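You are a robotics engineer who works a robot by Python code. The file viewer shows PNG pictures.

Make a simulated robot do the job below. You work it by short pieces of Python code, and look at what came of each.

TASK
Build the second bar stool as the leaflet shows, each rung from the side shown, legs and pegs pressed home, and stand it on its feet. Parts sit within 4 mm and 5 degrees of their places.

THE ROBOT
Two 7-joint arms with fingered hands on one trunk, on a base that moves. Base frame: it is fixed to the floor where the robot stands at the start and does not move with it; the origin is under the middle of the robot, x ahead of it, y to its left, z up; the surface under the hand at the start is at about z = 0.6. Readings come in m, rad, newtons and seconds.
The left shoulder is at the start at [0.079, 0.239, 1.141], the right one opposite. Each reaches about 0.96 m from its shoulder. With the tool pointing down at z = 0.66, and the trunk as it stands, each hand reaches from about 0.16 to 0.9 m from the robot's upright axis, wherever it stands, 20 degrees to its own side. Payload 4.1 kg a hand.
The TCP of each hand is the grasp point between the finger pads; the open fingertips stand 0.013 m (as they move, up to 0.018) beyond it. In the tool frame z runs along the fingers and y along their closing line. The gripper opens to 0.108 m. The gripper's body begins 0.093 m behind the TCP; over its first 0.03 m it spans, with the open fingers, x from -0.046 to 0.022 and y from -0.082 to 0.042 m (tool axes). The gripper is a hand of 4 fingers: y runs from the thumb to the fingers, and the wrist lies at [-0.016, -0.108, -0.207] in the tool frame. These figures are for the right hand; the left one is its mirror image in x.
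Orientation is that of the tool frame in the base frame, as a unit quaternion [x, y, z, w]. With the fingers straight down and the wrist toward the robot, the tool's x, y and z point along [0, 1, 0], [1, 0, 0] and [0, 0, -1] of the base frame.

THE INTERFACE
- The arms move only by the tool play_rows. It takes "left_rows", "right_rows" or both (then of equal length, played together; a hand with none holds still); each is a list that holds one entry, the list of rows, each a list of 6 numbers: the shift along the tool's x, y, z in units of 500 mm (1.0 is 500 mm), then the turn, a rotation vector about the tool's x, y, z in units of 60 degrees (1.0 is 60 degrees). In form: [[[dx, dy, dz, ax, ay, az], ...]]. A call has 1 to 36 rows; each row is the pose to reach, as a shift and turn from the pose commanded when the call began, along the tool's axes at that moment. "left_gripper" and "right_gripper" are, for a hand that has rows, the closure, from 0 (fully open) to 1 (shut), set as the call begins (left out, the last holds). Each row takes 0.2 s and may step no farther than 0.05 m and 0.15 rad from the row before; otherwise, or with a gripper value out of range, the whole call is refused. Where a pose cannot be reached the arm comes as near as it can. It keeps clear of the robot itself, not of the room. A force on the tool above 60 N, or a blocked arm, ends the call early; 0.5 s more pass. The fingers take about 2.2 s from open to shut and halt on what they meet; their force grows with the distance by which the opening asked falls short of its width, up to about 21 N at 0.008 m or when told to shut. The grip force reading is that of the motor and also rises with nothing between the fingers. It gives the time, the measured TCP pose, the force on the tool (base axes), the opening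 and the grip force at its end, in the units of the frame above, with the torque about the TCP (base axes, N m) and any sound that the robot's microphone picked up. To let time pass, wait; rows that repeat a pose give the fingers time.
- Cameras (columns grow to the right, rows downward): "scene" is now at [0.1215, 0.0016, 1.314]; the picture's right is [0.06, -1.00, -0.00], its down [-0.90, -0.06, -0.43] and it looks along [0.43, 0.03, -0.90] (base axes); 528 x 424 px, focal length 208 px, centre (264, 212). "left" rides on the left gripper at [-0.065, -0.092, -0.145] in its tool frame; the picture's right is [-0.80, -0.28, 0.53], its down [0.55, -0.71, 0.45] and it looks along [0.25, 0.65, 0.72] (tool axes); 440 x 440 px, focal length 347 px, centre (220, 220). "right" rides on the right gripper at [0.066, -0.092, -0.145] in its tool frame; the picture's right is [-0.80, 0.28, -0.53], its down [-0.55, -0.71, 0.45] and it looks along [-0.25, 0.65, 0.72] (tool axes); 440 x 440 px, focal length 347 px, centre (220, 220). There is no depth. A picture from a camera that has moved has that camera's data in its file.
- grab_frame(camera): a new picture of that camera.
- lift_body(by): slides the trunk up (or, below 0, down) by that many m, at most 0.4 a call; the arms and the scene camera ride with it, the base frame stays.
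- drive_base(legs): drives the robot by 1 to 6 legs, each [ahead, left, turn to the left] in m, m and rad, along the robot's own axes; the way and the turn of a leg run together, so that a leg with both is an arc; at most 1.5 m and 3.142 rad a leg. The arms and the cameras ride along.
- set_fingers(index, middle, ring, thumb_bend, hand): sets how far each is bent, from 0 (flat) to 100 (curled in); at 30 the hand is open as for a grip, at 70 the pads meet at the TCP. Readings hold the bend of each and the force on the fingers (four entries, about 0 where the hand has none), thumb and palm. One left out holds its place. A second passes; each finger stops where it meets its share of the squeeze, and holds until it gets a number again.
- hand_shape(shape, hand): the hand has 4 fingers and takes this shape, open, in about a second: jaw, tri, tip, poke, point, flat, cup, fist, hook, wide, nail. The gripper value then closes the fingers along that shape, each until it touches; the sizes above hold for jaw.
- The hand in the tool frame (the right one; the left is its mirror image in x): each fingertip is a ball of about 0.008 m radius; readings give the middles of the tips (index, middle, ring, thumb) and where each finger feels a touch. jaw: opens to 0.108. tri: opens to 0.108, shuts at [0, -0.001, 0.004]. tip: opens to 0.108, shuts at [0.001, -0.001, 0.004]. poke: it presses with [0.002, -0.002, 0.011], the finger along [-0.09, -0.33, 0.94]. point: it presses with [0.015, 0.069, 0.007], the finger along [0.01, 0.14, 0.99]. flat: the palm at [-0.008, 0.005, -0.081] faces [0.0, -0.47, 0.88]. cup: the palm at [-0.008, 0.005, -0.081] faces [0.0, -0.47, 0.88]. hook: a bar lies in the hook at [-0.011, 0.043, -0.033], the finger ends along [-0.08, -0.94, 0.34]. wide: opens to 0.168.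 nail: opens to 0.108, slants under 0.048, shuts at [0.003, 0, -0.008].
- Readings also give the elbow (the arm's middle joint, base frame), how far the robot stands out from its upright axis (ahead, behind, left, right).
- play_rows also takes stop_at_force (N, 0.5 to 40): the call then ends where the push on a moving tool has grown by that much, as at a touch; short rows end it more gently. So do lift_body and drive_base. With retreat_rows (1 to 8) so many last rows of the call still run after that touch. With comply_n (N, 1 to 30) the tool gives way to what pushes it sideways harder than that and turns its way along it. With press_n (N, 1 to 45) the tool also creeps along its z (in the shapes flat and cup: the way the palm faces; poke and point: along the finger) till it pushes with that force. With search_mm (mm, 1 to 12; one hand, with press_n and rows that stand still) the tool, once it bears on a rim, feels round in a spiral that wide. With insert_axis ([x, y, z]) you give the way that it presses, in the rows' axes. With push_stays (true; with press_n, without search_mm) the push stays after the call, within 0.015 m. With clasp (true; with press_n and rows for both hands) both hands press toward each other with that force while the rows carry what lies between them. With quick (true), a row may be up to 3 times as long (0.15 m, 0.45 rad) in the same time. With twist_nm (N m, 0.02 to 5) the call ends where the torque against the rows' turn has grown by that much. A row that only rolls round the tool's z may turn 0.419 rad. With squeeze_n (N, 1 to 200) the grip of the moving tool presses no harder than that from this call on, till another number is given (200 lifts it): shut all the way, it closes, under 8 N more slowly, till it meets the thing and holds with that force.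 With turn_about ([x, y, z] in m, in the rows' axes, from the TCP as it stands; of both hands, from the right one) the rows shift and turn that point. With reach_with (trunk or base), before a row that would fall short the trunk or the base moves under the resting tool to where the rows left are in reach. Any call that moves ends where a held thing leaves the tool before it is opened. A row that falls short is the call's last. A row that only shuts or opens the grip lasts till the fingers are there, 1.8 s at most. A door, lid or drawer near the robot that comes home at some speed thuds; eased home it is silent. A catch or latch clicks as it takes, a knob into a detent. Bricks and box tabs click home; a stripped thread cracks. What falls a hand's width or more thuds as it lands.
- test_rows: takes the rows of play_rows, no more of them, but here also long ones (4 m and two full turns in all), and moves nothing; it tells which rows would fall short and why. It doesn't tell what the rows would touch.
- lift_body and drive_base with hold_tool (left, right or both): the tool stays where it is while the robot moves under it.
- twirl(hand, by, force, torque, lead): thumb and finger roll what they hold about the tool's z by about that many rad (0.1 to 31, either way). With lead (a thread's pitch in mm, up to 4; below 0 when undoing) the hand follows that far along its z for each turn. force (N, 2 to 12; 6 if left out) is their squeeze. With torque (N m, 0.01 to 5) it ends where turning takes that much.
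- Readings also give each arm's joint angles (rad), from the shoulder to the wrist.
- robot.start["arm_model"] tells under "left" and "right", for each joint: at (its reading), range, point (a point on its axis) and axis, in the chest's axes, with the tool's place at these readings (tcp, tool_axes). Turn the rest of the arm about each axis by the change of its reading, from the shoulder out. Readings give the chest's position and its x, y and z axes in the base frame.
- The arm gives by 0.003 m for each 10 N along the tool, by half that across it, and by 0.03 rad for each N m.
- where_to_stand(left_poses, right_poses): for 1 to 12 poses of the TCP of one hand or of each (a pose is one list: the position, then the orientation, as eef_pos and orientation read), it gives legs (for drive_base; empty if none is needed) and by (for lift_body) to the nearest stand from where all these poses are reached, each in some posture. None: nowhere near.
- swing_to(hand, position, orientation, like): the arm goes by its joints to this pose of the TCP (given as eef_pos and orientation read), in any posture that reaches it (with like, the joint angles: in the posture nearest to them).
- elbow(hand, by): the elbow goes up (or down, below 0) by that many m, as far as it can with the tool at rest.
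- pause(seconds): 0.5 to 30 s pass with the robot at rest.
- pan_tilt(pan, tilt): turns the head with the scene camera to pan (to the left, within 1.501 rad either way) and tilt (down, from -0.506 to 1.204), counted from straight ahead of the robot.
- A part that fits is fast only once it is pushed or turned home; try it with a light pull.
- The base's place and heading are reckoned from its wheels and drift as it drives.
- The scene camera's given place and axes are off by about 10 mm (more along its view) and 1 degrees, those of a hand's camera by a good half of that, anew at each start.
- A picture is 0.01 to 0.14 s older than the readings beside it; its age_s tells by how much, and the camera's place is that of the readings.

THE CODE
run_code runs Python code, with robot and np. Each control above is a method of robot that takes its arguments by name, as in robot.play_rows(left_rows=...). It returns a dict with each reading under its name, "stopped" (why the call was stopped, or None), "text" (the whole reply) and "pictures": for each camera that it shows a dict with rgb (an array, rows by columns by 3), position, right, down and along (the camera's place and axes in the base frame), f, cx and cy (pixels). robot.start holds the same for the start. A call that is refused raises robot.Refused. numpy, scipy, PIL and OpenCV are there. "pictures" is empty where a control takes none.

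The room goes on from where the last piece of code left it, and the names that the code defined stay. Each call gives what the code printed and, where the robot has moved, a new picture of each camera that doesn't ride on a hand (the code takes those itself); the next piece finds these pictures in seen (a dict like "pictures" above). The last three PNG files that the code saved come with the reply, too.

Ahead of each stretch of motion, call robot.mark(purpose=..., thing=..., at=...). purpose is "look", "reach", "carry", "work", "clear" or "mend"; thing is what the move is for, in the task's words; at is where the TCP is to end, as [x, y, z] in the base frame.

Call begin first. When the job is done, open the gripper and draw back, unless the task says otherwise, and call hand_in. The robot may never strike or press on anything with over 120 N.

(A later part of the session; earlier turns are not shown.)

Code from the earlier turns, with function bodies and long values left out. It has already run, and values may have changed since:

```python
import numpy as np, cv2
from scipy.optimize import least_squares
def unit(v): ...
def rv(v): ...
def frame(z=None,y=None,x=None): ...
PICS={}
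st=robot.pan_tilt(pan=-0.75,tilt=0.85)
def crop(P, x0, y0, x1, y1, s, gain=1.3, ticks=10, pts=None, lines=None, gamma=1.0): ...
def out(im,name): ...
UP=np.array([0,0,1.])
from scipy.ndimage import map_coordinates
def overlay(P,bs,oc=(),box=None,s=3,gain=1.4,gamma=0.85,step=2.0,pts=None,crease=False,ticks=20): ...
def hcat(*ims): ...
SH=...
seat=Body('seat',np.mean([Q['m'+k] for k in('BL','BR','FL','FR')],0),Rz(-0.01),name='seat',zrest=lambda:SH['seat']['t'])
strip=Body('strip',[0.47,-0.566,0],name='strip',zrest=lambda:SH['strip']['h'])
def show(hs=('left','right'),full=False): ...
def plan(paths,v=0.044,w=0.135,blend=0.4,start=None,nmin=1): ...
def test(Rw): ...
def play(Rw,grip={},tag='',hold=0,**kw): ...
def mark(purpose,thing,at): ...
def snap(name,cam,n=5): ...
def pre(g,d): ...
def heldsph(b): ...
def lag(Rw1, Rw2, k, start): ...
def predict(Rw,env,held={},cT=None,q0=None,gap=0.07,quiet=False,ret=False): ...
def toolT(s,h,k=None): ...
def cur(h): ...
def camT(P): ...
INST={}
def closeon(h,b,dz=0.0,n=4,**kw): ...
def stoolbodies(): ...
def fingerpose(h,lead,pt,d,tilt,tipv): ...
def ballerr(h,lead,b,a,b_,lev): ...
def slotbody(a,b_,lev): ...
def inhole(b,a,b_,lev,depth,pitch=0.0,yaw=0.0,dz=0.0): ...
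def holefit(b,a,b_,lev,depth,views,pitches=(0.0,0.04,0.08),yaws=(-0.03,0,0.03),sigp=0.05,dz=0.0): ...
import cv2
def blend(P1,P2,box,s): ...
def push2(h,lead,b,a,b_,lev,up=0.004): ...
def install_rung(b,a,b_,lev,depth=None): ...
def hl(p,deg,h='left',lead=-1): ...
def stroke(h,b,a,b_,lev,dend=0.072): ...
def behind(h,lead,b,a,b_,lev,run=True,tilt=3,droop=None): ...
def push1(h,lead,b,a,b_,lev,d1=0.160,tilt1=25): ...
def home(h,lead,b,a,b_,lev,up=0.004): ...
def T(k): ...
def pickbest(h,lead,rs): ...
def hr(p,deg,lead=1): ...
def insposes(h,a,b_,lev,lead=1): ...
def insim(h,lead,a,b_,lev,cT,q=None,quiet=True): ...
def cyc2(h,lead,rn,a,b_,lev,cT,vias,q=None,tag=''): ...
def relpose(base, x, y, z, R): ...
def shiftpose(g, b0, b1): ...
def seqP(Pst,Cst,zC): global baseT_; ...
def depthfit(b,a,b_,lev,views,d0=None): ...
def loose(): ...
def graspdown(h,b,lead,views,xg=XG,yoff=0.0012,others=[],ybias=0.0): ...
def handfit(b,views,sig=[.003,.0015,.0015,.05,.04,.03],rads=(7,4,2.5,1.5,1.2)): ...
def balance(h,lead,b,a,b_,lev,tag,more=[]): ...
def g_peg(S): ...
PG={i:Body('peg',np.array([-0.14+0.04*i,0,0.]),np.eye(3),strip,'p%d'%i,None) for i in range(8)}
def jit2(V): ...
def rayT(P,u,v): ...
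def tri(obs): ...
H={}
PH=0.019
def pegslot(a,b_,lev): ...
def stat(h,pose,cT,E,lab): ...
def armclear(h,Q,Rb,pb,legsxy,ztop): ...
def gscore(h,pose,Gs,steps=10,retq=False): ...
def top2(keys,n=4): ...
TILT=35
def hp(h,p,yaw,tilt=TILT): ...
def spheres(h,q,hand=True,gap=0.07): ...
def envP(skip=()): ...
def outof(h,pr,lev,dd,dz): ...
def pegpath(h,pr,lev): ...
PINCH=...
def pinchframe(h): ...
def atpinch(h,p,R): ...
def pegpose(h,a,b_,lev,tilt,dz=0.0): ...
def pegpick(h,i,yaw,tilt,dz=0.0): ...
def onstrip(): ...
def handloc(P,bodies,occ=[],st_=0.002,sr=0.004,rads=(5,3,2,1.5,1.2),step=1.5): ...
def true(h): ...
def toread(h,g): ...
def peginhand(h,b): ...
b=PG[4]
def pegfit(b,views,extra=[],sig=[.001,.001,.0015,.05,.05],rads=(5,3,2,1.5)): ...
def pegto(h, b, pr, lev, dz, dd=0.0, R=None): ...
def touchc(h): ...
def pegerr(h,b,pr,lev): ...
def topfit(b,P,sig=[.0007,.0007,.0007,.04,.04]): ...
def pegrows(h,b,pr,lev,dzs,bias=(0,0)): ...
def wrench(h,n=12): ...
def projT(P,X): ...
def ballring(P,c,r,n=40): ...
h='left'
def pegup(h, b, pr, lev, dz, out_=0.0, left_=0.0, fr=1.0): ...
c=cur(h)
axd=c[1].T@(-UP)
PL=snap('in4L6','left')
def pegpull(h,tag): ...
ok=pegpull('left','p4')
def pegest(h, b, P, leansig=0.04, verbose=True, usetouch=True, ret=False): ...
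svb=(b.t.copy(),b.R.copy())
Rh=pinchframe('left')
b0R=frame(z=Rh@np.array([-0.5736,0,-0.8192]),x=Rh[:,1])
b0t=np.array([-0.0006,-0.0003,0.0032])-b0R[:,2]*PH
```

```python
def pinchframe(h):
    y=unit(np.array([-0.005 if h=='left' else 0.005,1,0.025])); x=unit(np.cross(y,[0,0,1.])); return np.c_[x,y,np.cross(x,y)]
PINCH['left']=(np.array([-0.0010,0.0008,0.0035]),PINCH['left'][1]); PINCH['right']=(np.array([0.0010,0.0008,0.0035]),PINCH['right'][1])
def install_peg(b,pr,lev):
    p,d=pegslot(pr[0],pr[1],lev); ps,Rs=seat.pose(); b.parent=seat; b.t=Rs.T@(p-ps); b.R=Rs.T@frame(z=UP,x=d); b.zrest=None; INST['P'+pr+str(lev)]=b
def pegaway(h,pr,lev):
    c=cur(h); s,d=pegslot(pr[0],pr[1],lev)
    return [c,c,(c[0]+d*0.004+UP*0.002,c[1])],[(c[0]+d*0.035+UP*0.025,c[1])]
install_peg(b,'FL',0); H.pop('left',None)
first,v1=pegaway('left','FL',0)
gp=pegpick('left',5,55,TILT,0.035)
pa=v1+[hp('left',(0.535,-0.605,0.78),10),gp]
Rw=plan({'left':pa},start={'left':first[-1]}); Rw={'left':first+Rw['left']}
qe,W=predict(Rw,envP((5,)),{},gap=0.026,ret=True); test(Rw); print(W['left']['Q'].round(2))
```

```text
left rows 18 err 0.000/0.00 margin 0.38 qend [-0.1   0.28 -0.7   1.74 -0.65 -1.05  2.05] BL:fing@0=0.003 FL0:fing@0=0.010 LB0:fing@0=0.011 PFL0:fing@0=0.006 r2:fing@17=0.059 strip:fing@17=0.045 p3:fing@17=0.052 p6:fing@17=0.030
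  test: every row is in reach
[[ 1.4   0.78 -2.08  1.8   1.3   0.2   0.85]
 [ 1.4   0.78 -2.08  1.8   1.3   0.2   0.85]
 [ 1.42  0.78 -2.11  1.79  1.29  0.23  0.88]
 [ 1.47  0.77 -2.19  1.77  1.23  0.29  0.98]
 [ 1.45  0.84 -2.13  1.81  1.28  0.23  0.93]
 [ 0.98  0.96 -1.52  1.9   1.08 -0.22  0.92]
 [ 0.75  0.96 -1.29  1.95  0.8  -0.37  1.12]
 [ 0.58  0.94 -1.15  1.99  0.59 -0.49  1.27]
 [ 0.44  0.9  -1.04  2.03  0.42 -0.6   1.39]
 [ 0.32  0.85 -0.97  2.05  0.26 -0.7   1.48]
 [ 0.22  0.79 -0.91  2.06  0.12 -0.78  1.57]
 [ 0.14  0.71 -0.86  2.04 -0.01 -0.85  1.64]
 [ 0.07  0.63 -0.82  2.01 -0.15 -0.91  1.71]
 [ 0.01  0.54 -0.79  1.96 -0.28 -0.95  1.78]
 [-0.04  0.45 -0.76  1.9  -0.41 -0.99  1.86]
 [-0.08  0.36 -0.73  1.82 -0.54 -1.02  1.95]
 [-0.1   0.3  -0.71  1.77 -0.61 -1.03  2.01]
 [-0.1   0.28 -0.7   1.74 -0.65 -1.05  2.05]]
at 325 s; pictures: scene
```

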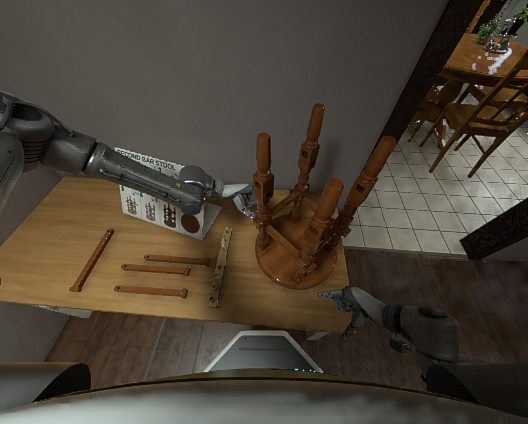

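```python
mark('reach','peg',gp[0]); play(Rw,grip={'left':0.76},tag='to p5'); show(('left',),full=True)
PL=snap('pk5L','left'); PS=snap('pk5S','scene'); handloc(PL,[strip]+onstrip(),[]); 
out(hcat(overlay(PL,[strip]+onstrip(),s=2),overlay(PS,stoolbodies(),box=(230,170,340,280),s=8,step=3)),'a.png')
```

```text
t=329.8 stopped=None base [ 0.028 -0.777  0.076] chest z 1.216 | left joints allow a turn about the tool's z of: [3.84, -1.047]
  left p [ 0.5206 -0.5761  0.6738] F [-0.4 -0.1 -0.7] M [0.03 0.03 0.  ] gap 0.0271 grip 0.0 ff [0.0, 0.1, 0.0, 0.0, 0.1, 0.0] q [-0.11  0.27 -0.69  1.75 -0.65 -1.04  2.04]
     tips [[-0.0001, 0.0207, 0.0043], [0.0097, -0.0041, -0.0517], [0.0272, -0.0066, -0.0593], [0.0018, -0.0224, 0.0031]] bend [60.0, 93.0, 95.0, 60.0]
pk5L n=594 med=0.13
  tool correction [ 1.5 -1.4  0.9 -0.9  0.3  1.8]
at 330 s; pictures: scene, a.png
```

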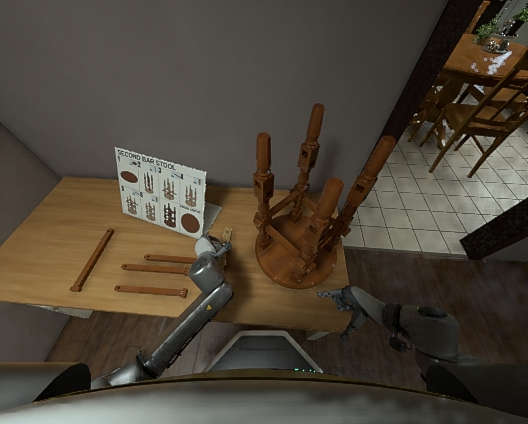

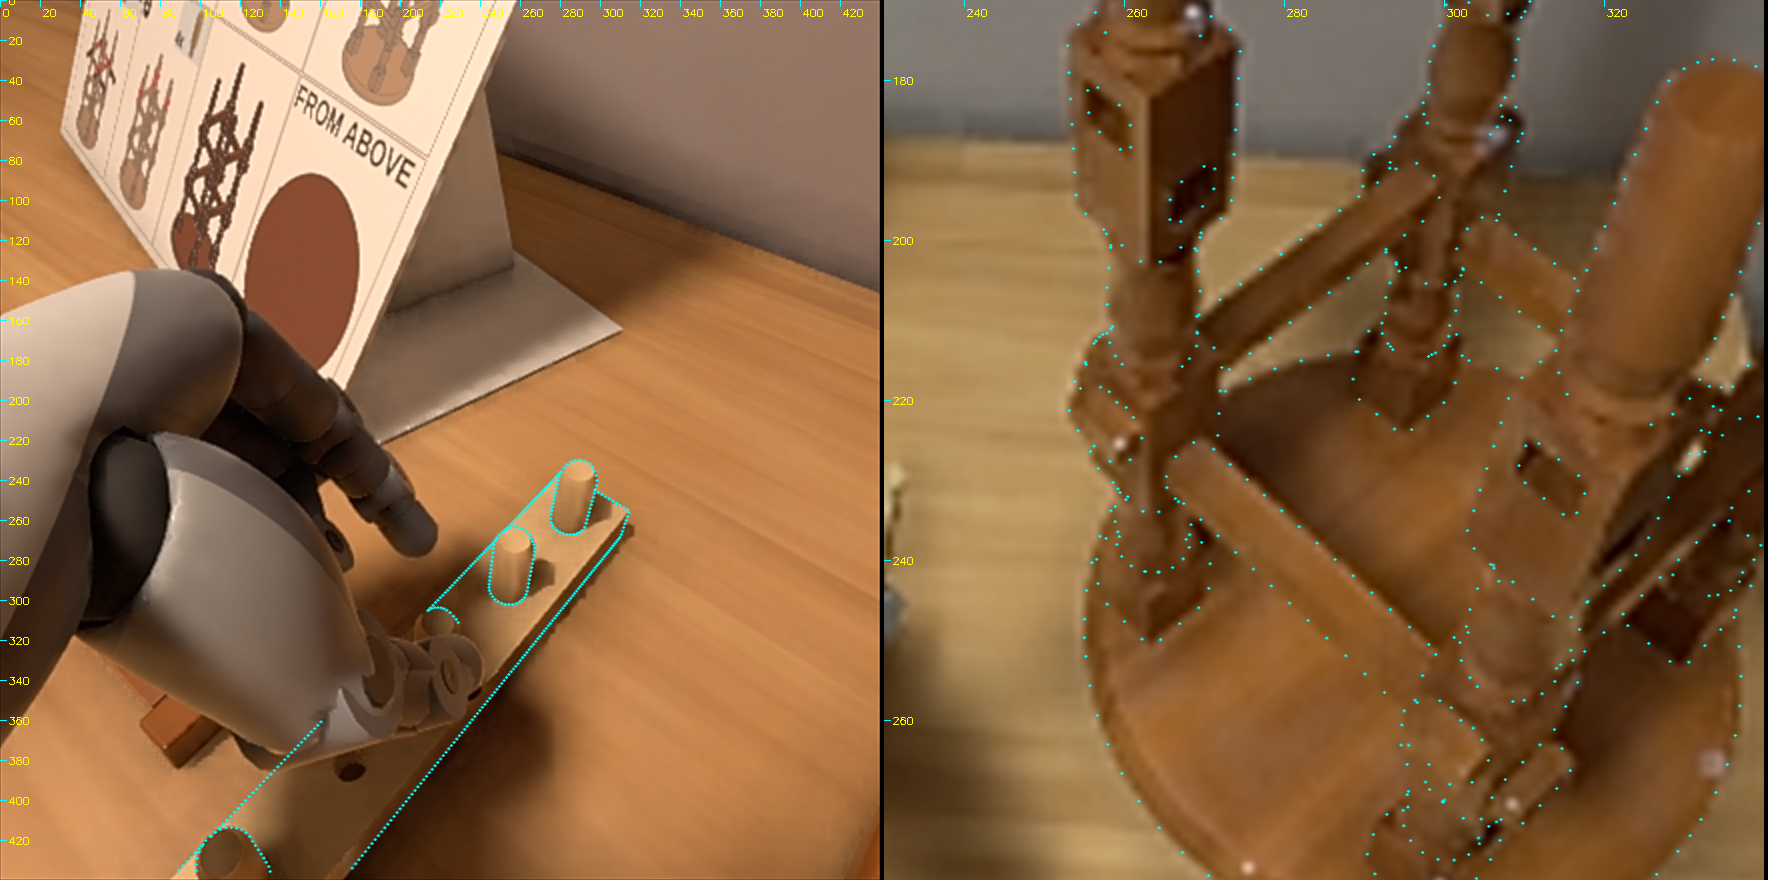

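```python
def pegdown(h,i,yaw):
    b=PG[i]; g=toread(h,pegpick(h,i,yaw,TILT,0.0)); c=cur(h); hgt=c[0][2]-g[0][2]
    rw=[pre(g,min(hgt,0.035)*0.75),pre(g,0.012),pre(g,0.003),g]
    predict({h:rw},envP((i,)),{},gap=0.026)
    mark('reach','peg',g[0]); play({h:rw},tag='down p%d'%i); show((h,))
    P=snap('pk%d%s2'%(i,h[0]),h); handloc(P,[strip]+onstrip(),[]); return peginhand(h,b),P
w,PL=pegdown('left',5,55)
out(overlay(PL,[strip]+onstrip(),box=(150,160,370,380),s=4),'a.png')
# look ahead: the carry to RB
h='left'; b=PG[5]; g0=pegpick(h,5,55,TILT,0.055)
pa=pegpath(h,'RB',0); Rw=plan({h:pa},start={h:g0}); Rw={h:[pegpick(h,5,55,TILT,0.025),g0]+Rw[h]+[pegpose(h,'R','B',0,TILT,0.0)]}
qe,W=predict(Rw,envP((5,)),{},gap=0.012,ret=True); print(W[h]['Q'].round(2))
```

```text
left rows 4 err 0.000/0.00 margin 0.66 qend [-0.1   0.26 -0.69  1.62 -0.69 -0.96  2.11] r2:fing@3=0.027 strip:fing@3=0.012 p0:wr@3=0.059 p2:l7@3=0.052 p3:fing@3=0.029 p6:fing@3=0.017 p7:fing@3=0.054
t=330.9 stopped=None base [ 0.028 -0.777  0.076] chest z 1.216 | left joints allow a turn about the tool's z of: [3.84, -1.047]
  left p [ 0.5264 -0.5771  0.6383] F [ 0.  -0.4  0.1] M [0.01 0.03 0.02] gap 0.0271 grip 0.1 ff [0.1, 0.0, 0.0, 0.0, 0.1, 0.1] q [-0.1   0.25 -0.68  1.62 -0.7  -0.95  2.1 ]
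pk5l2 n=611 med=0.14
  tool correction [ 1.7 -1.3  0.2 -3.1  0.7  2.5]
  peg centre from pinch (tool mm) [ 1.1  0.2 -2. ] world [-1.6  1.2  1. ] axis in pinch frame [-0.574 -0.001 -0.819]
  left rows 21 err 0.000/0.00 margin 0.38 qend [ 1.13  0.31 -1.19  1.05  1.82 -0.71 -0.02] BR:fing@20=0.000 BL:wr@20=0.044 FL0:fing@12=0.050 LB0:fing@20=0.008 RB0:fing@20=0.010 PFL0:fing@13=0.051 r2:fing@0=0.049 strip:fing@0=0.036 p3:fing@0=0.045 p6:fing@0=0.025
[[-0.11  0.26 -0.68  1.71 -0.66 -1.01  2.04]
 [-0.1   0.26 -0.68  1.8  -0.62 -1.09  1.98]
 [-0.1   0.29 -0.68  1.84 -0.58 -1.08  1.94]
 [-0.08  0.36 -0.7   1.9  -0.48 -1.06  1.86]
 [-0.05  0.44 -0.72  1.97 -0.35 -1.03  1.77]
 [-0.    0.53 -0.74  2.04 -0.22 -1.    1.69]
 [ 0.05  0.62 -0.76  2.09 -0.08 -0.97  1.61]
 [ 0.11  0.71 -0.78  2.12  0.07 -0.92  1.54]
 [ 0.2   0.79 -0.82  2.13  0.22 -0.86  1.47]
 [ 0.31  0.85 -0.87  2.12  0.38 -0.79  1.37]
 [ 0.43  0.88 -0.94  2.07  0.55 -0.72  1.26]
 [ 0.58  0.9  -1.03  2.    0.75 -0.64  1.12]
 [ 0.75  0.89 -1.14  1.91  1.   -0.57  0.92]
 [ 0.92  0.86 -1.24  1.79  1.33 -0.52  0.65]
 [ 1.03  0.78 -1.26  1.62  1.67 -0.58  0.3 ]
 [ 1.07  0.65 -1.22  1.44  1.8  -0.68  0.12]
 [ 1.11  0.53 -1.2   1.3   1.82 -0.71  0.06]
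 [ 1.15  0.41 -1.18  1.14  1.84 -0.75  0.  ]
 [ 1.16  0.34 -1.17  1.05  1.84 -0.75 -0.02]
 [ 1.16  0.34 -1.2   1.1   1.82 -0.72  0.03]
 [ 1.13  0.31 -1.19  1.05  1.82 -0.71 -0.02]]
at 331 s; pictures: scene, a.png
```

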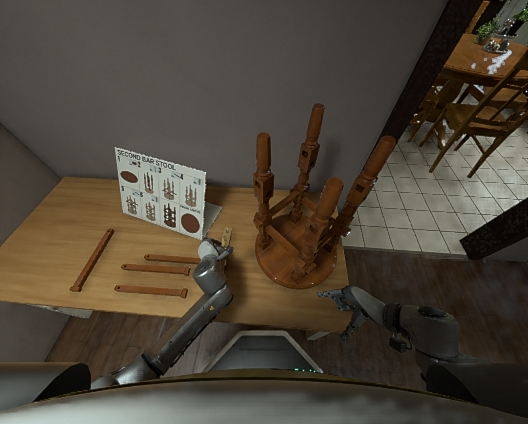

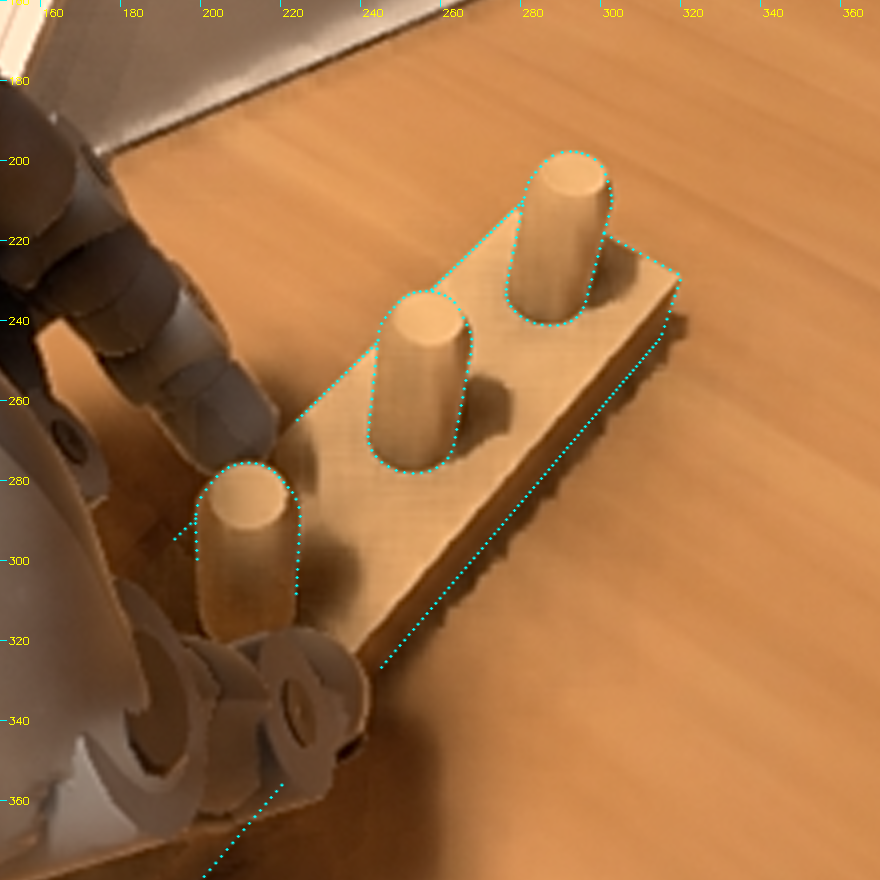

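```python
def pegtake(h,i,w,lift=True):
    b=PG[i]; c=cur(h); w=w*np.array([1,1,1.0 if abs(w[2])>0.0015 else 0.0])
    if np.linalg.norm(w)>0.0009:
        g=(c[0]+w,c[1]); play({h:[g]},tag='centre p%d'%i)
    P=snap('pk%d%s3'%(i,h[0]),h); handloc(P,[strip]+onstrip(),[]); w=peginhand(h,b)
    if np.linalg.norm(w[:2])>0.0016: print('still off'); return False
    p,R=b.pose(); tp,tR=true(h); t_,R_=tR.T@(p-tp),tR.T@R
    closeon(h,b,0.0,n=1,squeeze_n=20)
    b.t,b.R,b.parent,b.zrest=t_,R_,h,None
    P2=snap('pk%d%s4'%(i,h[0]),h); pegest(h,b,P,0.03,ret=True); pegest(h,b,P2,0.03,ret=True); H[h]=heldsph(b)
    out(hcat(crop(P,190,255,250,315,12,gain=1.5),crop(P2,190,255,250,315,12,gain=1.5)),'a.png')
    return True
ok=pegtake('left',5,w)
```

```text
pk5l3 n=634 med=0.13
  tool correction [ 0.3 -1.2  0.9 -4.   0.2  1.3]
  peg centre from pinch (tool mm) [-0.6 -0.2  0.3] world [ 0.4 -0.6  0.1] axis in pinch frame [-0.575 -0.001 -0.818]
t=333.0 stopped=None base [ 0.028 -0.777  0.076] chest z 1.216 | left_mean force: [-0.15, -0.12, -0.2] | left_touch: [[-0.0005, 0.0062, 0.0046], None, None, [-0.001, -0.0072, 0.0033]] | right_mean force: [0.17, -0.07, -0.03] | left joints allow a turn about the tool's z of: [3.84, -1.047]
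  left p [ 0.523  -0.5745  0.6388] F [ 0.7 -0.6  0.3] M [ 0.    0.01 -0.03] gap 0.0108 grip 20.5 ff [17.9, 0.0, 0.0, 0.1, 17.9, 0.1] q [-0.11  0.25 -0.67  1.63 -0.7  -0.95  2.1 ]
     tips [[-0.001, 0.0113, 0.0034], [0.0087, -0.004, -0.0557], [0.0265, -0.0071, -0.0655], [-0.0004, -0.0129, 0.0018]] bend [68.0, 96.0, 98.0, 65.0]
  pk5l3 n=47 top px [217.2 284.3] r 5.02 | pinch pt [-0.6  0.3  5.2] tip [16.   0.3 28.9] | lean to index -17, pivot -0 mrad
  pk5l4 n=48 top px [217.3 283.9] r 5.01 | pinch pt [-0.9 -0.2  4.3] tip [16.1 -0.8 27.8] | lean to index 3, pivot 15 mrad
at 333 s; pictures: scene, a.png
```

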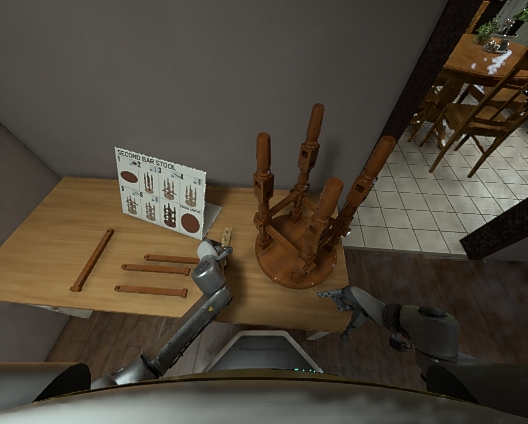

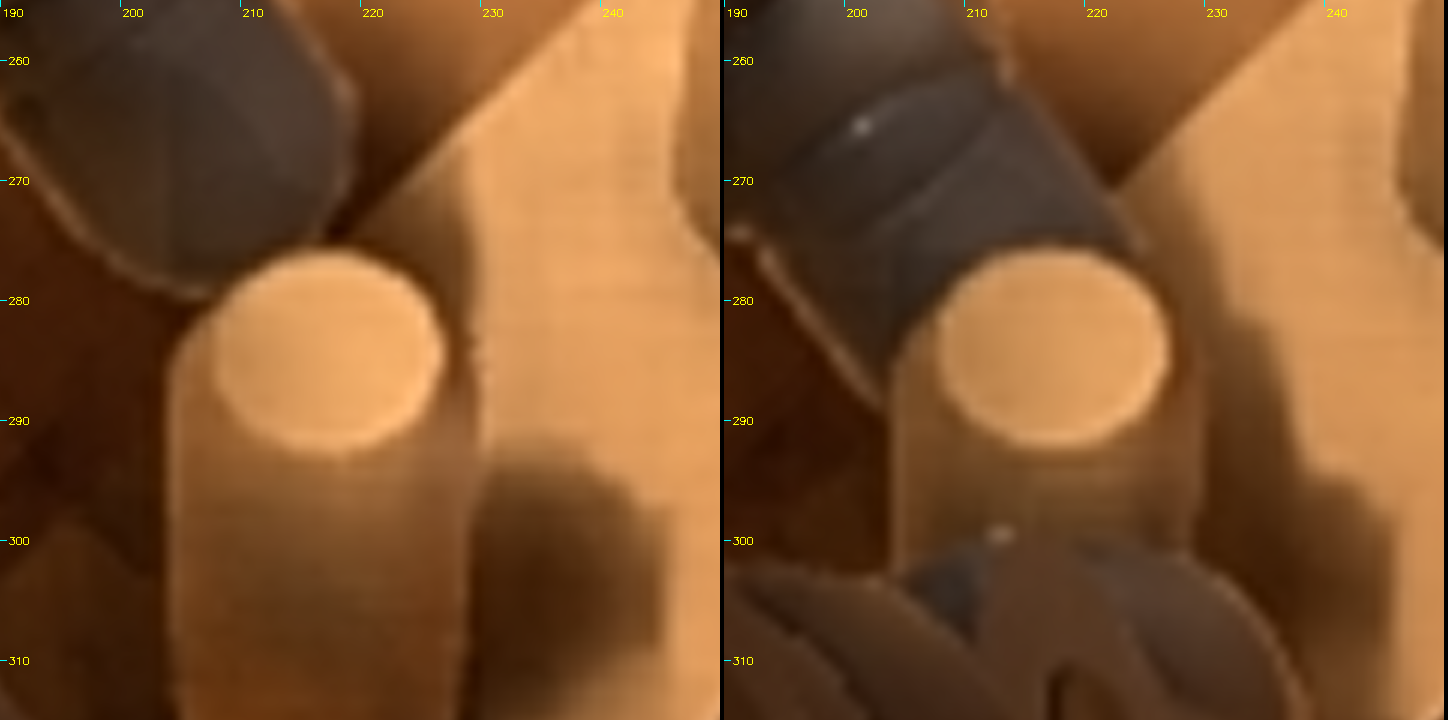

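```python
def pegcarry(h,b,pr,lev,via=None):
    c=cur(h); pa=pegpath(h,pr,lev) if via is None else via+[None,None]
    pa[-2:]=[pegto(h,b,pr,lev,0.034,0.024),pegto(h,b,pr,lev,0.024,0.005)]
    first=[pre(c,0.005),pre(c,0.014),pre(c,0.03)]
    Rw=plan({h:[pre(c,0.05)]+pa},start={h:first[-1]}); return {h:first+Rw[h]}
RwL=pegcarry('left',PG[5],'RB',0)
gpR=pegpick('right',3,15,TILT,0.035)
RwR=plan({'right':[hp('right',(0.29,-0.80,0.725),22),hp('right',(0.37,-0.64,0.715),17),pre(gpR,0.015),gpR]})
Rw=lag(RwL,RwR,9,{'right':cur('right')})
qe,W=predict(Rw,envP((5,)),H,gap=0.026,ret=True); test(Rw); print(W['right']['Q'][9:].round(2))
```

```text
left rows 21 err 0.000/0.00 margin 0.38 qend [ 1.16  0.34 -1.2   1.09  1.83 -0.72  0.03] BR:fing@20=0.006 BL:wr@20=0.049 FL0:held@13=0.041 LB0:fing@20=0.015 RB0:held@20=0.010 PFL0:fing@14=0.050 r2:fing@0=0.030 strip:fing@0=0.016 p2:fing@0=0.054 p3:fing@0=0.030 p6:fing@0=0.019 p7:fing@0=0.056
  right rows 21 err 0.000/0.00 margin 0.27 qend [ 0.32  0.23 -1.27  1.6  -0.22 -0.75  1.64] FL:palm@12=0.037 FR0:palm@13=0.029 FL0:palm@12=0.036 r2:fing@20=0.059 strip:fing@20=0.045 p1:fing@20=0.052 p2:fing@20=0.021 p3:fing@20=0.022 body:wr@14=0.000
  test: every row is in reach
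[[-0.18  1.2  -1.1   2.21 -0.36 -0.23  1.64]
 [-0.12  1.13 -1.18  2.23 -0.36 -0.34  1.63]
 [-0.06  1.02 -1.26  2.24 -0.35 -0.48  1.61]
 [-0.    0.9  -1.31  2.23 -0.34 -0.6   1.6 ]
 [ 0.05  0.78 -1.34  2.2  -0.32 -0.71  1.59]
 [ 0.11  0.67 -1.35  2.15 -0.29 -0.78  1.59]
 [ 0.16  0.56 -1.35  2.08 -0.26 -0.84  1.6 ]
 [ 0.2   0.46 -1.34  1.99 -0.24 -0.88  1.6 ]
 [ 0.25  0.37 -1.32  1.88 -0.22 -0.87  1.61]
 [ 0.3   0.29 -1.29  1.75 -0.21 -0.83  1.63]
 [ 0.33  0.24 -1.27  1.65 -0.2  -0.8   1.63]
 [ 0.32  0.23 -1.27  1.6  -0.22 -0.75  1.64]]
at 333 s; pictures: scene
```

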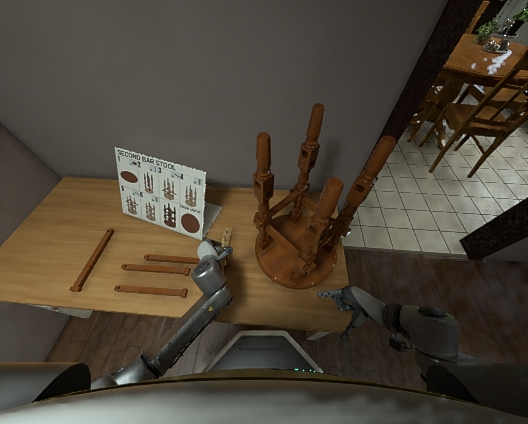

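```python
mark('carry','peg',Rw['left'][-1][0]); play(Rw,grip={'right':0.76},tag='carry p5'); show(full=True)
h='left'; b=PG[5]
PL=snap('in5L','left'); PR=snap('pk3R','right'); handloc(PL,stoolbodies(),[b]); pegerr(h,b,'RB',0); pegest(h,b,PL,0.012); pegerr(h,b,'RB',0)
handloc(PR,[strip]+onstrip()+loose(),[])
out(hcat(overlay(PL,stoolbodies()+[b],box=(120,170,340,390),s=4,crease=True,step=2,gain=1.6),overlay(PR,[strip]+onstrip()+loose(),s=2)),'a.png')
```

```text
t=338.5 stopped=None base [ 0.028 -0.777  0.076] chest z 1.217 | left_touch: [[-0.0011, 0.0057, 0.0042], None, None, [-0.0008, -0.0065, 0.0028]] | left joints allow a turn about the tool's z of: [0.524, -1.745] | right joints allow a turn about the tool's z of: [0.873, -5.934]
  left p [ 0.7152 -0.8357  0.8405] F [ 1.  -0.8  0.5] M [0.   0.   0.01] gap 0.0104 grip 20.4 ff [17.1, 0.1, 0.1, 0.0, 17.3, 0.1] q [ 1.15  0.36 -1.18  1.15  1.78 -0.72  0.06]
     tips [[-0.001, 0.0113, 0.0034], [0.0093, -0.003, -0.0631], [0.0277, -0.0044, -0.0712], [-0.0004, -0.0129, 0.0018]] bend [68.0, 100.0, 100.0, 65.0]
  right p [ 0.4465 -0.5816  0.6721] F [-0.6 -0.1  0.3] M [-0.04  0.02 -0.05] gap 0.026 grip 0.0 ff [0.0, 0.0, 0.0, 0.0, 0.0, 0.0] q [ 0.3   0.22 -1.26  1.62 -0.22 -0.77  1.61]
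     tips [[-0.0006, 0.0198, 0.0034], [-0.0094, -0.0048, -0.0512], [-0.0275, -0.0078, -0.0604], [-0.0003, -0.0222, 0.0035]] bend [60.0, 93.0, 95.0, 60.0]
in5L n=1713 med=0.35
  tool correction [-0.4 -1.1 -0.3  2.9  3.3  1.1]
  pin tip from hole: out 7.2 left -0.4 | head base up 26.3 mm | lean out -5 left 3 mrad
  in5L n=42 top px [217.4 283.4] r 4.72 | pinch pt [-1.1 -0.   4.4] tip [15.7 -0.8 28. ] | lean to index 9, pivot 7 mrad
  pin tip from hole: out 7.4 left 0.5 | head base up 27.5 mm | lean out -10 left -6 mrad
pk3R n=678 med=0.20
  tool correction [ 0.5 -0.9 -1.3  1.2  4.3  0.4]
at 338 s; pictures: scene, a.png
```

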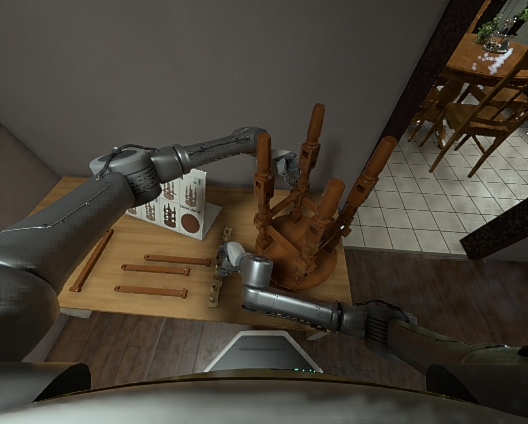

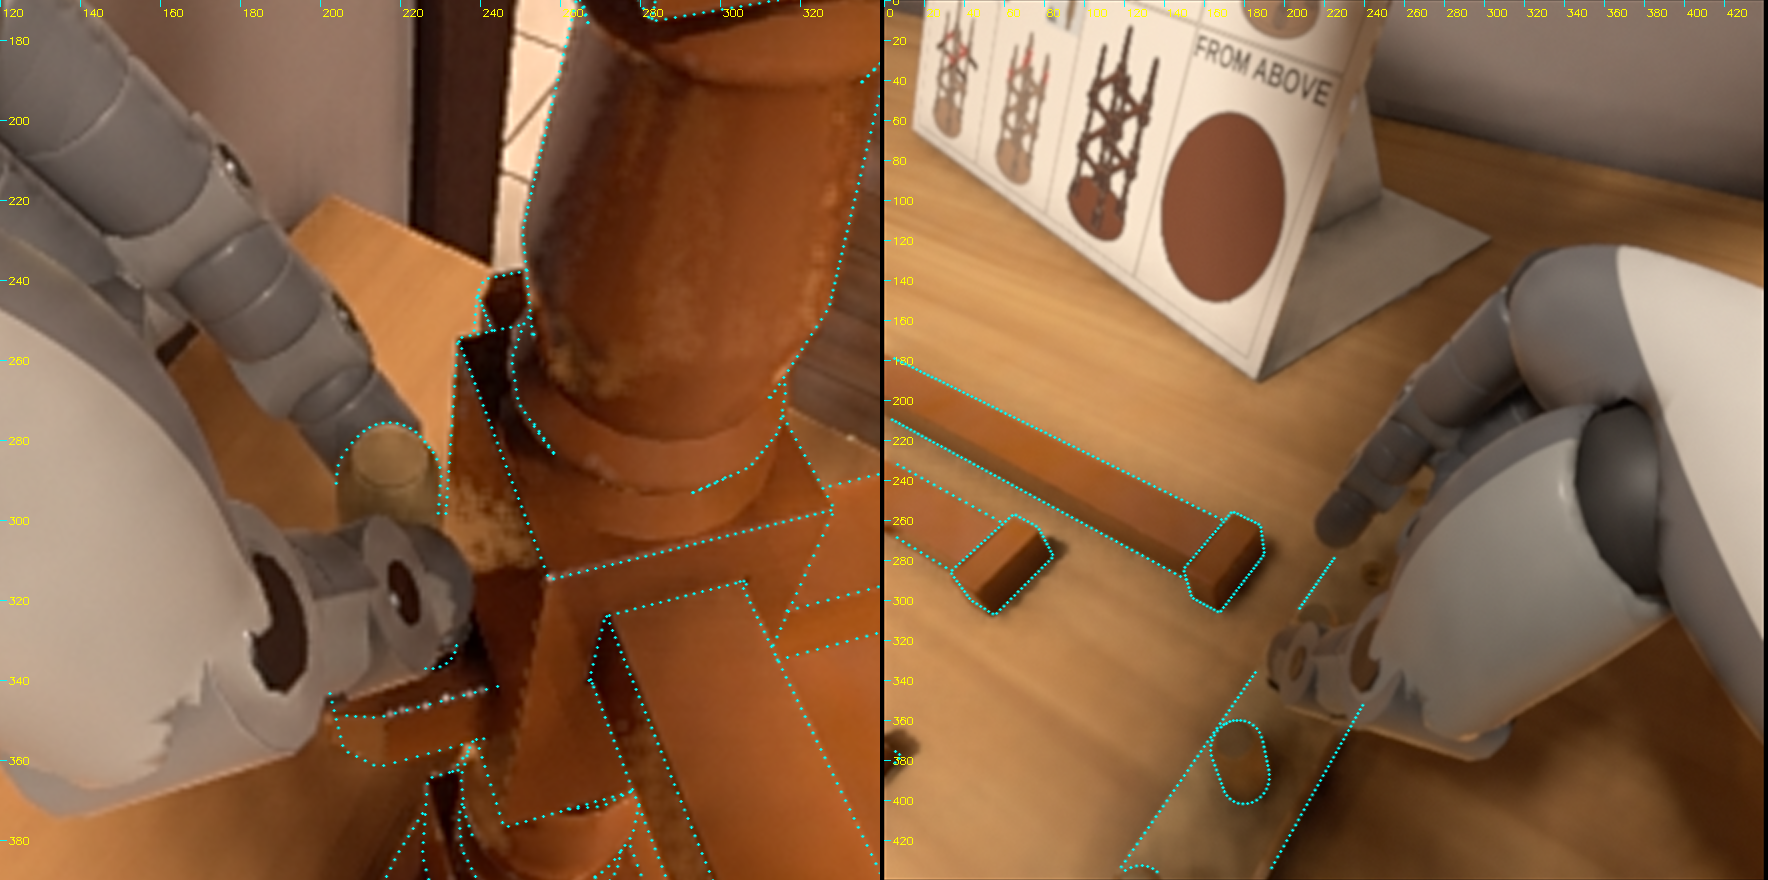

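```python
def pegin(h,b,pr,lev,bias=(0.0003,0.0)):
    o,l,up=pegerr(h,b,pr,lev)
    zs=[max(0.0205,up-0.005),0.019,0.017,0.014,0.010,0.006]
    rw=[pegup(h,b,pr,lev,z,bias[0],bias[1],fr=0.6) for z in zs]
    predict({h:rw},envP(),{},gap=0.012)
    mark('work','peg pressed into the rung',rw[-1][0]-UP*0.006); play({h:rw},tag='in '+b.name,stop_at_force=6); show((h,))
    P=snap('in'+b.name+'b',h); handloc(P,stoolbodies(),[b]); pegest(h,b,P,0.012,ret=True); pegerr(h,b,pr,lev); return P
def pegpress(h,b,pr,lev,mm=3):
    c=cur(h); axd=c[1].T@(-UP)
    play({h:[c]*2},tag='press '+b.name,press_n=11,search_mm=mm,insert_axis=[float(x) for x in axd]); show((h,)); print('  moved',(cur(h)[0]-c[0]).round(4))
    snapd='snap' in str(st.get('heard',''))
    P=snap('in'+b.name+'c',h); handloc(P,stoolbodies(),[b]); pegest(h,b,P,0.012,ret=True); pegerr(h,b,pr,lev); return snapd,P
PL=pegin('left',b,'RB',0,bias=(0.0003,0.0004))
out(overlay(PL,stoolbodies()+[b],box=(160,200,330,370),s=5,crease=True,step=2,gain=1.6),'a.png')
```

```text
pin tip from hole: out 7.4 left 0.5 | head base up 27.5 mm | lean out -10 left -6 mrad
  left rows 6 err 0.000/0.00 margin 0.72 qend [ 1.12  0.32 -1.18  1.08  1.79 -0.71  0.01] BR:fing@2=0.001 BL:wr@0=0.043 LB0:fing@2=0.009 RB0:fing@5=0.014
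t=340.3 stopped=None base [ 0.028 -0.777  0.076] chest z 1.217 | left_touch: [[-0.0013, 0.0062, 0.0033], None, None, [-0.0012, -0.0075, 0.0028]] | left joints allow a turn about the tool's z of: [0.349, -1.745]
  left p [ 0.7106 -0.8404  0.8197] F [-0.7 -0.   2.3] M [ 0.   -0.01  0.01] gap 0.0104 grip 19.9 ff [17.7, 0.0, 0.0, 0.1, 17.9, 0.0] q [ 1.13  0.34 -1.2   1.11  1.8  -0.69  0.02]
inp5b n=1616 med=0.43
  tool correction [-1.1 -0.5  0.3  2.1  1.9  0.2]
  inp5b n=46 top px [217.5 283.2] r 4.76 | pinch pt [-1.3 -0.5  3.8] tip [15.6 -1.6 27.3] | lean to index 21, pivot 12 mrad
  pin tip from hole: out -0.3 left -0.1 | head base up 6.6 mm | lean out -2 left -0 mrad
at 340 s; pictures: scene, a.png
```

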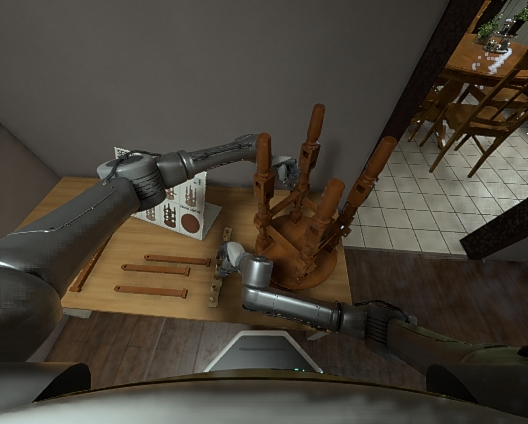

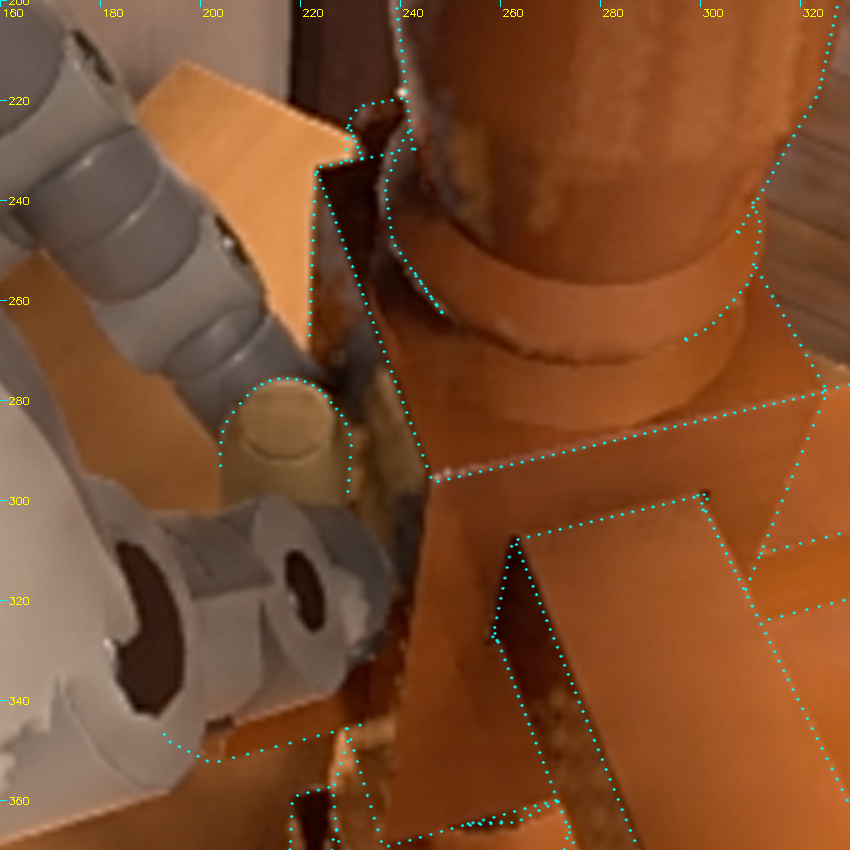

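```python
def pegpress(h,b,pr,lev,n=5,N=11):
    c=cur(h); axd=c[1].T@(-UP)
    play({h:[c]*n},tag='press '+b.name,press_n=N,insert_axis=[float(x) for x in axd]); show((h,)); print('  moved',(cur(h)[0]-c[0]).round(4))
    snapd='snap' in st['text']
    P=snap('in'+b.name+'c',h); handloc(P,stoolbodies(),[b]); pegest(h,b,P,0.012,ret=True); pegerr(h,b,pr,lev); return snapd,P
sn,PL=pegpress('left',b,'RB',0); print(sn)
out(overlay(PL,stoolbodies()+[b],box=(160,200,330,370),s=5,crease=True,step=2,gain=1.6),'a.png')
```

```text
t=341.8 stopped=None base [ 0.028 -0.777  0.076] chest z 1.217 | left_mean force: [-0.07, 0.6, 7.42] | left_touch: [[-0.0011, 0.0059, 0.0044], None, None, [-0.0016, -0.0083, 0.0031]] | right_mean force: [0.23, 0.06, 0.09] | left joints allow a turn about the tool's z of: [0.349, -1.745]
  left p [ 0.7091 -0.8409  0.8171] F [0.  0.1 9.6] M [-0.    0.01 -0.04] gap 0.0105 grip 19.6 ff [19.1, 0.0, 0.0, 0.0, 20.2, 0.0] q [ 1.12  0.33 -1.19  1.09  1.8  -0.69  0.  ]
  moved [-0.0015 -0.0005 -0.0026]
inp5c n=1607 med=0.45
  tool correction [ 0.5  0.3  0.2  2.   1.9 -2.7]
  inp5c n=47 top px [217.3 282.5] r 4.73 | pinch pt [-1.8 -0.6  2.9] tip [15.1 -1.7 26.5] | lean to index 20, pivot 11 mrad
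  pin tip from hole: out -0.3 left -0.2 | head base up 3.2 mm | lean out -3 left 2 mrad
False
at 342 s; pictures: scene, a.png
```

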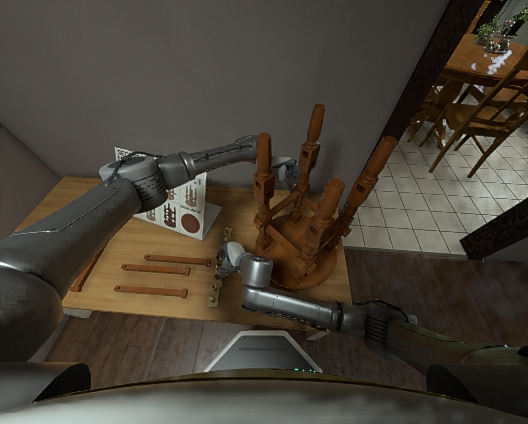

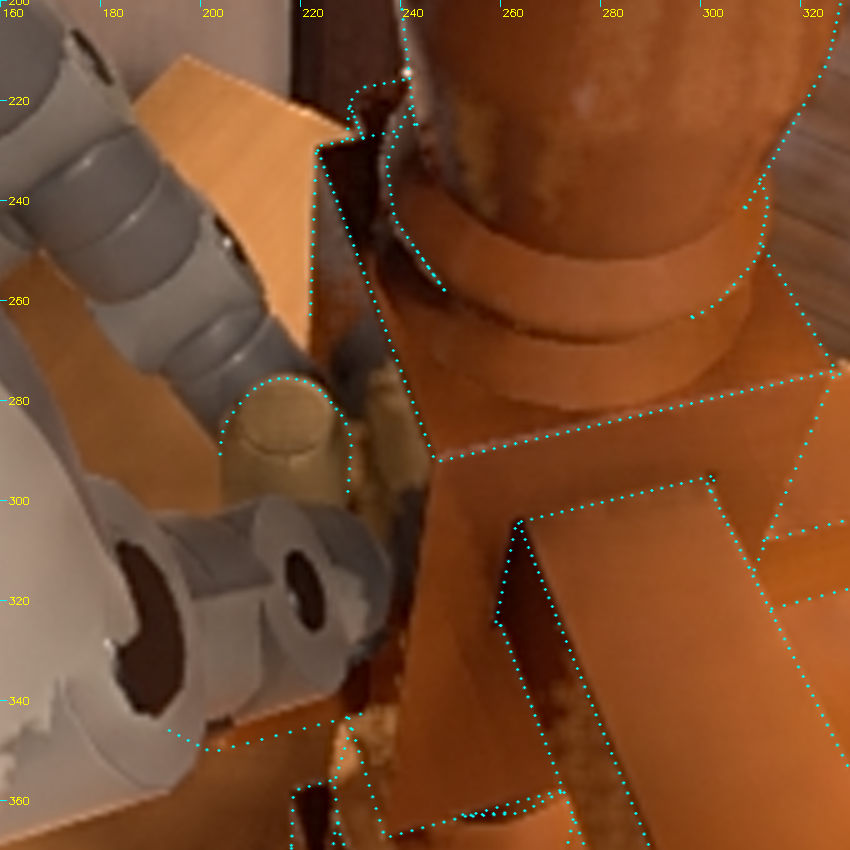

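```python
sn,PL=pegpress('left',b,'RB',0,n=6,N=13); print(sn)
out(overlay(PL,stoolbodies()+[b],box=(160,200,330,370),s=5,crease=True,step=2,gain=1.6),'a.png')
```

```text
t=343.5 stopped=None base [ 0.028 -0.777  0.076] chest z 1.217 | left_mean force: [-0.29, 0.32, 9.71] | left_touch: [[-0.0017, 0.0057, 0.0038], None, None, [-0.0013, -0.0078, 0.0034]] | right_mean force: [0.14, 0.03, 0.0] | left joints allow a turn about the tool's z of: [0.349, -1.745] | heard: snap
  left p [ 0.7098 -0.8413  0.812 ] F [ 0.5  0.1 12.3] M [-0.01  0.04 -0.01] gap 0.0105 grip 20.5 ff [19.3, 0.0, 0.0, 0.0, 20.3, 0.0] q [ 1.12  0.32 -1.18  1.08  1.8  -0.7  -0.01]
  moved [ 0.0007 -0.0003 -0.0051]
inp5c n=1555 med=0.46
  tool correction [-0.3 -0.3 -0.7  1.9  2.  -3.1]
  inp5c n=47 top px [217.4 282.3] r 4.75 | pinch pt [-1.8 -0.5  3. ] tip [15.1 -1.7 26.5] | lean to index 23, pivot 12 mrad
  pin tip from hole: out -0.2 left -0.4 | head base up -0.7 mm | lean out -3 left 2 mrad
True
at 344 s; pictures: scene, a.png
```

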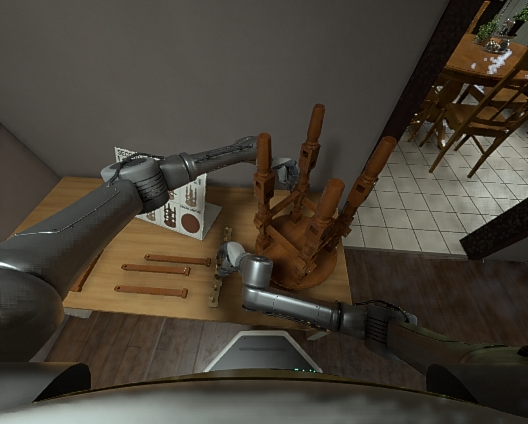

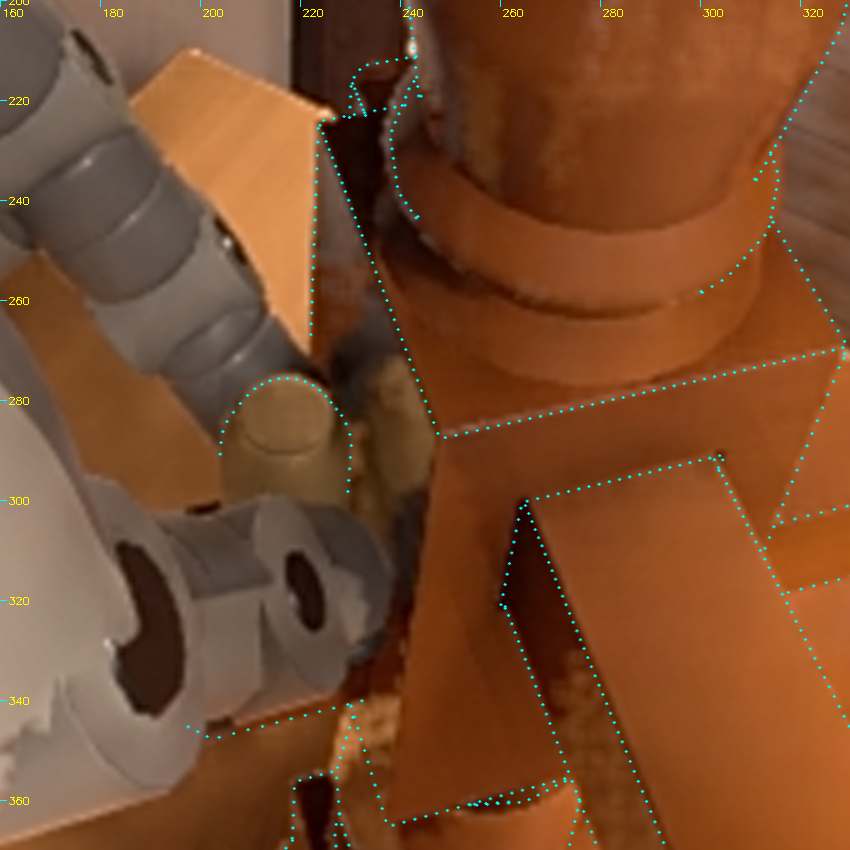

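```python
ok=pegpull('left','p5'); print(ok)
```

```text
t=344.8 stopped=None base [ 0.028 -0.777  0.076] chest z 1.216 | left_touch: [[-0.0018, 0.0056, 0.0038], None, None, [-0.0008, -0.006, 0.0026]] | left joints allow a turn about the tool's z of: [0.349, -1.745]
  left p [ 0.709  -0.8402  0.8128] F [ 0.5 -2.4  2. ] M [-0.03 -0.05  0.01] gap 0.0104 grip 19.8 ff [18.5, 0.1, 0.1, 0.0, 17.2, 0.1] q [ 1.12  0.32 -1.19  1.09  1.8  -0.7   0.  ]
  rose 0.8 mm
False
at 345 s; pictures: scene
```

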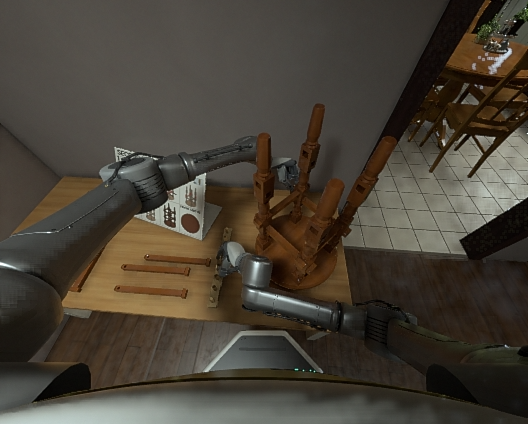

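```python
def pegpull(h,tag):
    c=cur(h); Fz=st[h+'_ft_force'][2]; z0=max(Fz,0)*0.00055; mark('work','light pull on the peg',c[0]+UP*0.003)
    zs=([z0*0.5,z0] if z0>0.002 else [])+[z0+z for z in (0.0015,0.003,0.0045,0.006)]
    play({h:[pre(c,z) for z in zs]},tag='pull '+tag,stop_at_force=4); show((h,)); print('  rose %.1f mm'%((cur(h)[0]-c[0])[2]*1000))
    return 'force on the tool changed' in str(st['stopped'])
ok=pegpull('left','p5'); print(ok)
```

```text
t=346.0 stopped=stopped in row 4 (left hand): the force on the tool changed by as much as was asked; the commanded pose now lies on the row's line, as far along as the tool got base [ 0.028 -0.777  0.076] chest z 1.217 | left_touch: [[-0.0016, 0.0059, 0.0041], None, None, [-0.0009, -0.0074, 0.0027]] | left joints allow a turn about the tool's z of: [0.349, -1.745] | stopped in row 4 (left hand): the force on the tool changed by as much as was asked; the commanded pose now lies on the row's line, as far along as the tool got
  left p [ 0.7094 -0.8394  0.8152] F [ 0.4 -0.4  0.4] M [-0.01  0.02  0.01] gap 0.0103 grip 20.2 ff [17.8, 0.0, 0.0, 0.0, 16.8, 0.1] q [ 1.12  0.33 -1.19  1.1   1.79 -0.69  0.01]
  rose 2.4 mm
True
at 346 s; pictures: scene
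```

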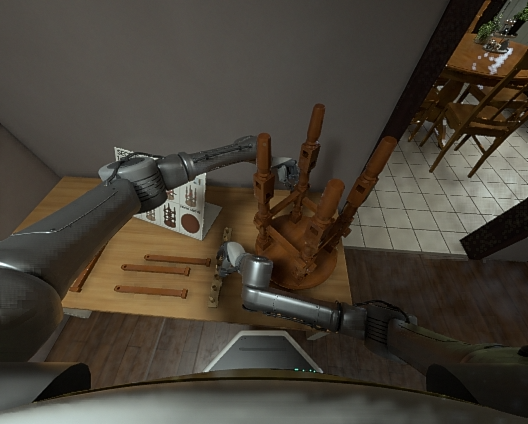

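```python
install_peg(PG[5],'RB',0); H.pop('left',None)
first,v1=pegaway('left','RB',0)
pa=v1+[hp('left',(0.64,-0.69,0.86),-40),hp('left',(0.54,-0.55,0.90),-10),hp('left',(0.46,-0.42,0.88),10)]
RwL=plan({'left':pa},start={'left':first[-1]}); RwL={'left':first+RwL['left']}
g=toread('right',pegpick('right',3,15,TILT,0.0)); rwR=[pre(g,0.026),pre(g,0.012),pre(g,0.003),g]
Rw=lag(RwL,{'right':rwR},max(0,len(RwL['left'])-6),{'right':cur('right')})
qe,W=predict(Rw,envP((3,)),{},gap=0.026,ret=True); test(Rw)
```

```text
left rows 17 err 0.000/0.00 margin 0.22 qend [-0.06  1.5  -0.66  2.28  0.27 -0.34  1.75] BR:fing@0=0.002 BL:wr@0=0.045 LB0:fing@0=0.010 RB0:fing@0=0.013 PRB0:fing@0=0.005
  right rows 17 err 0.000/0.00 margin 0.59 qend [ 0.26  0.19 -1.24  1.49 -0.28 -0.65  1.63] FR0:fa@0=0.055 r2:fing@14=0.037 strip:fing@14=0.010 p1:fing@14=0.038 p2:fing@13=0.005
  test: every row is in reach
at 346 s; pictures: scene
```

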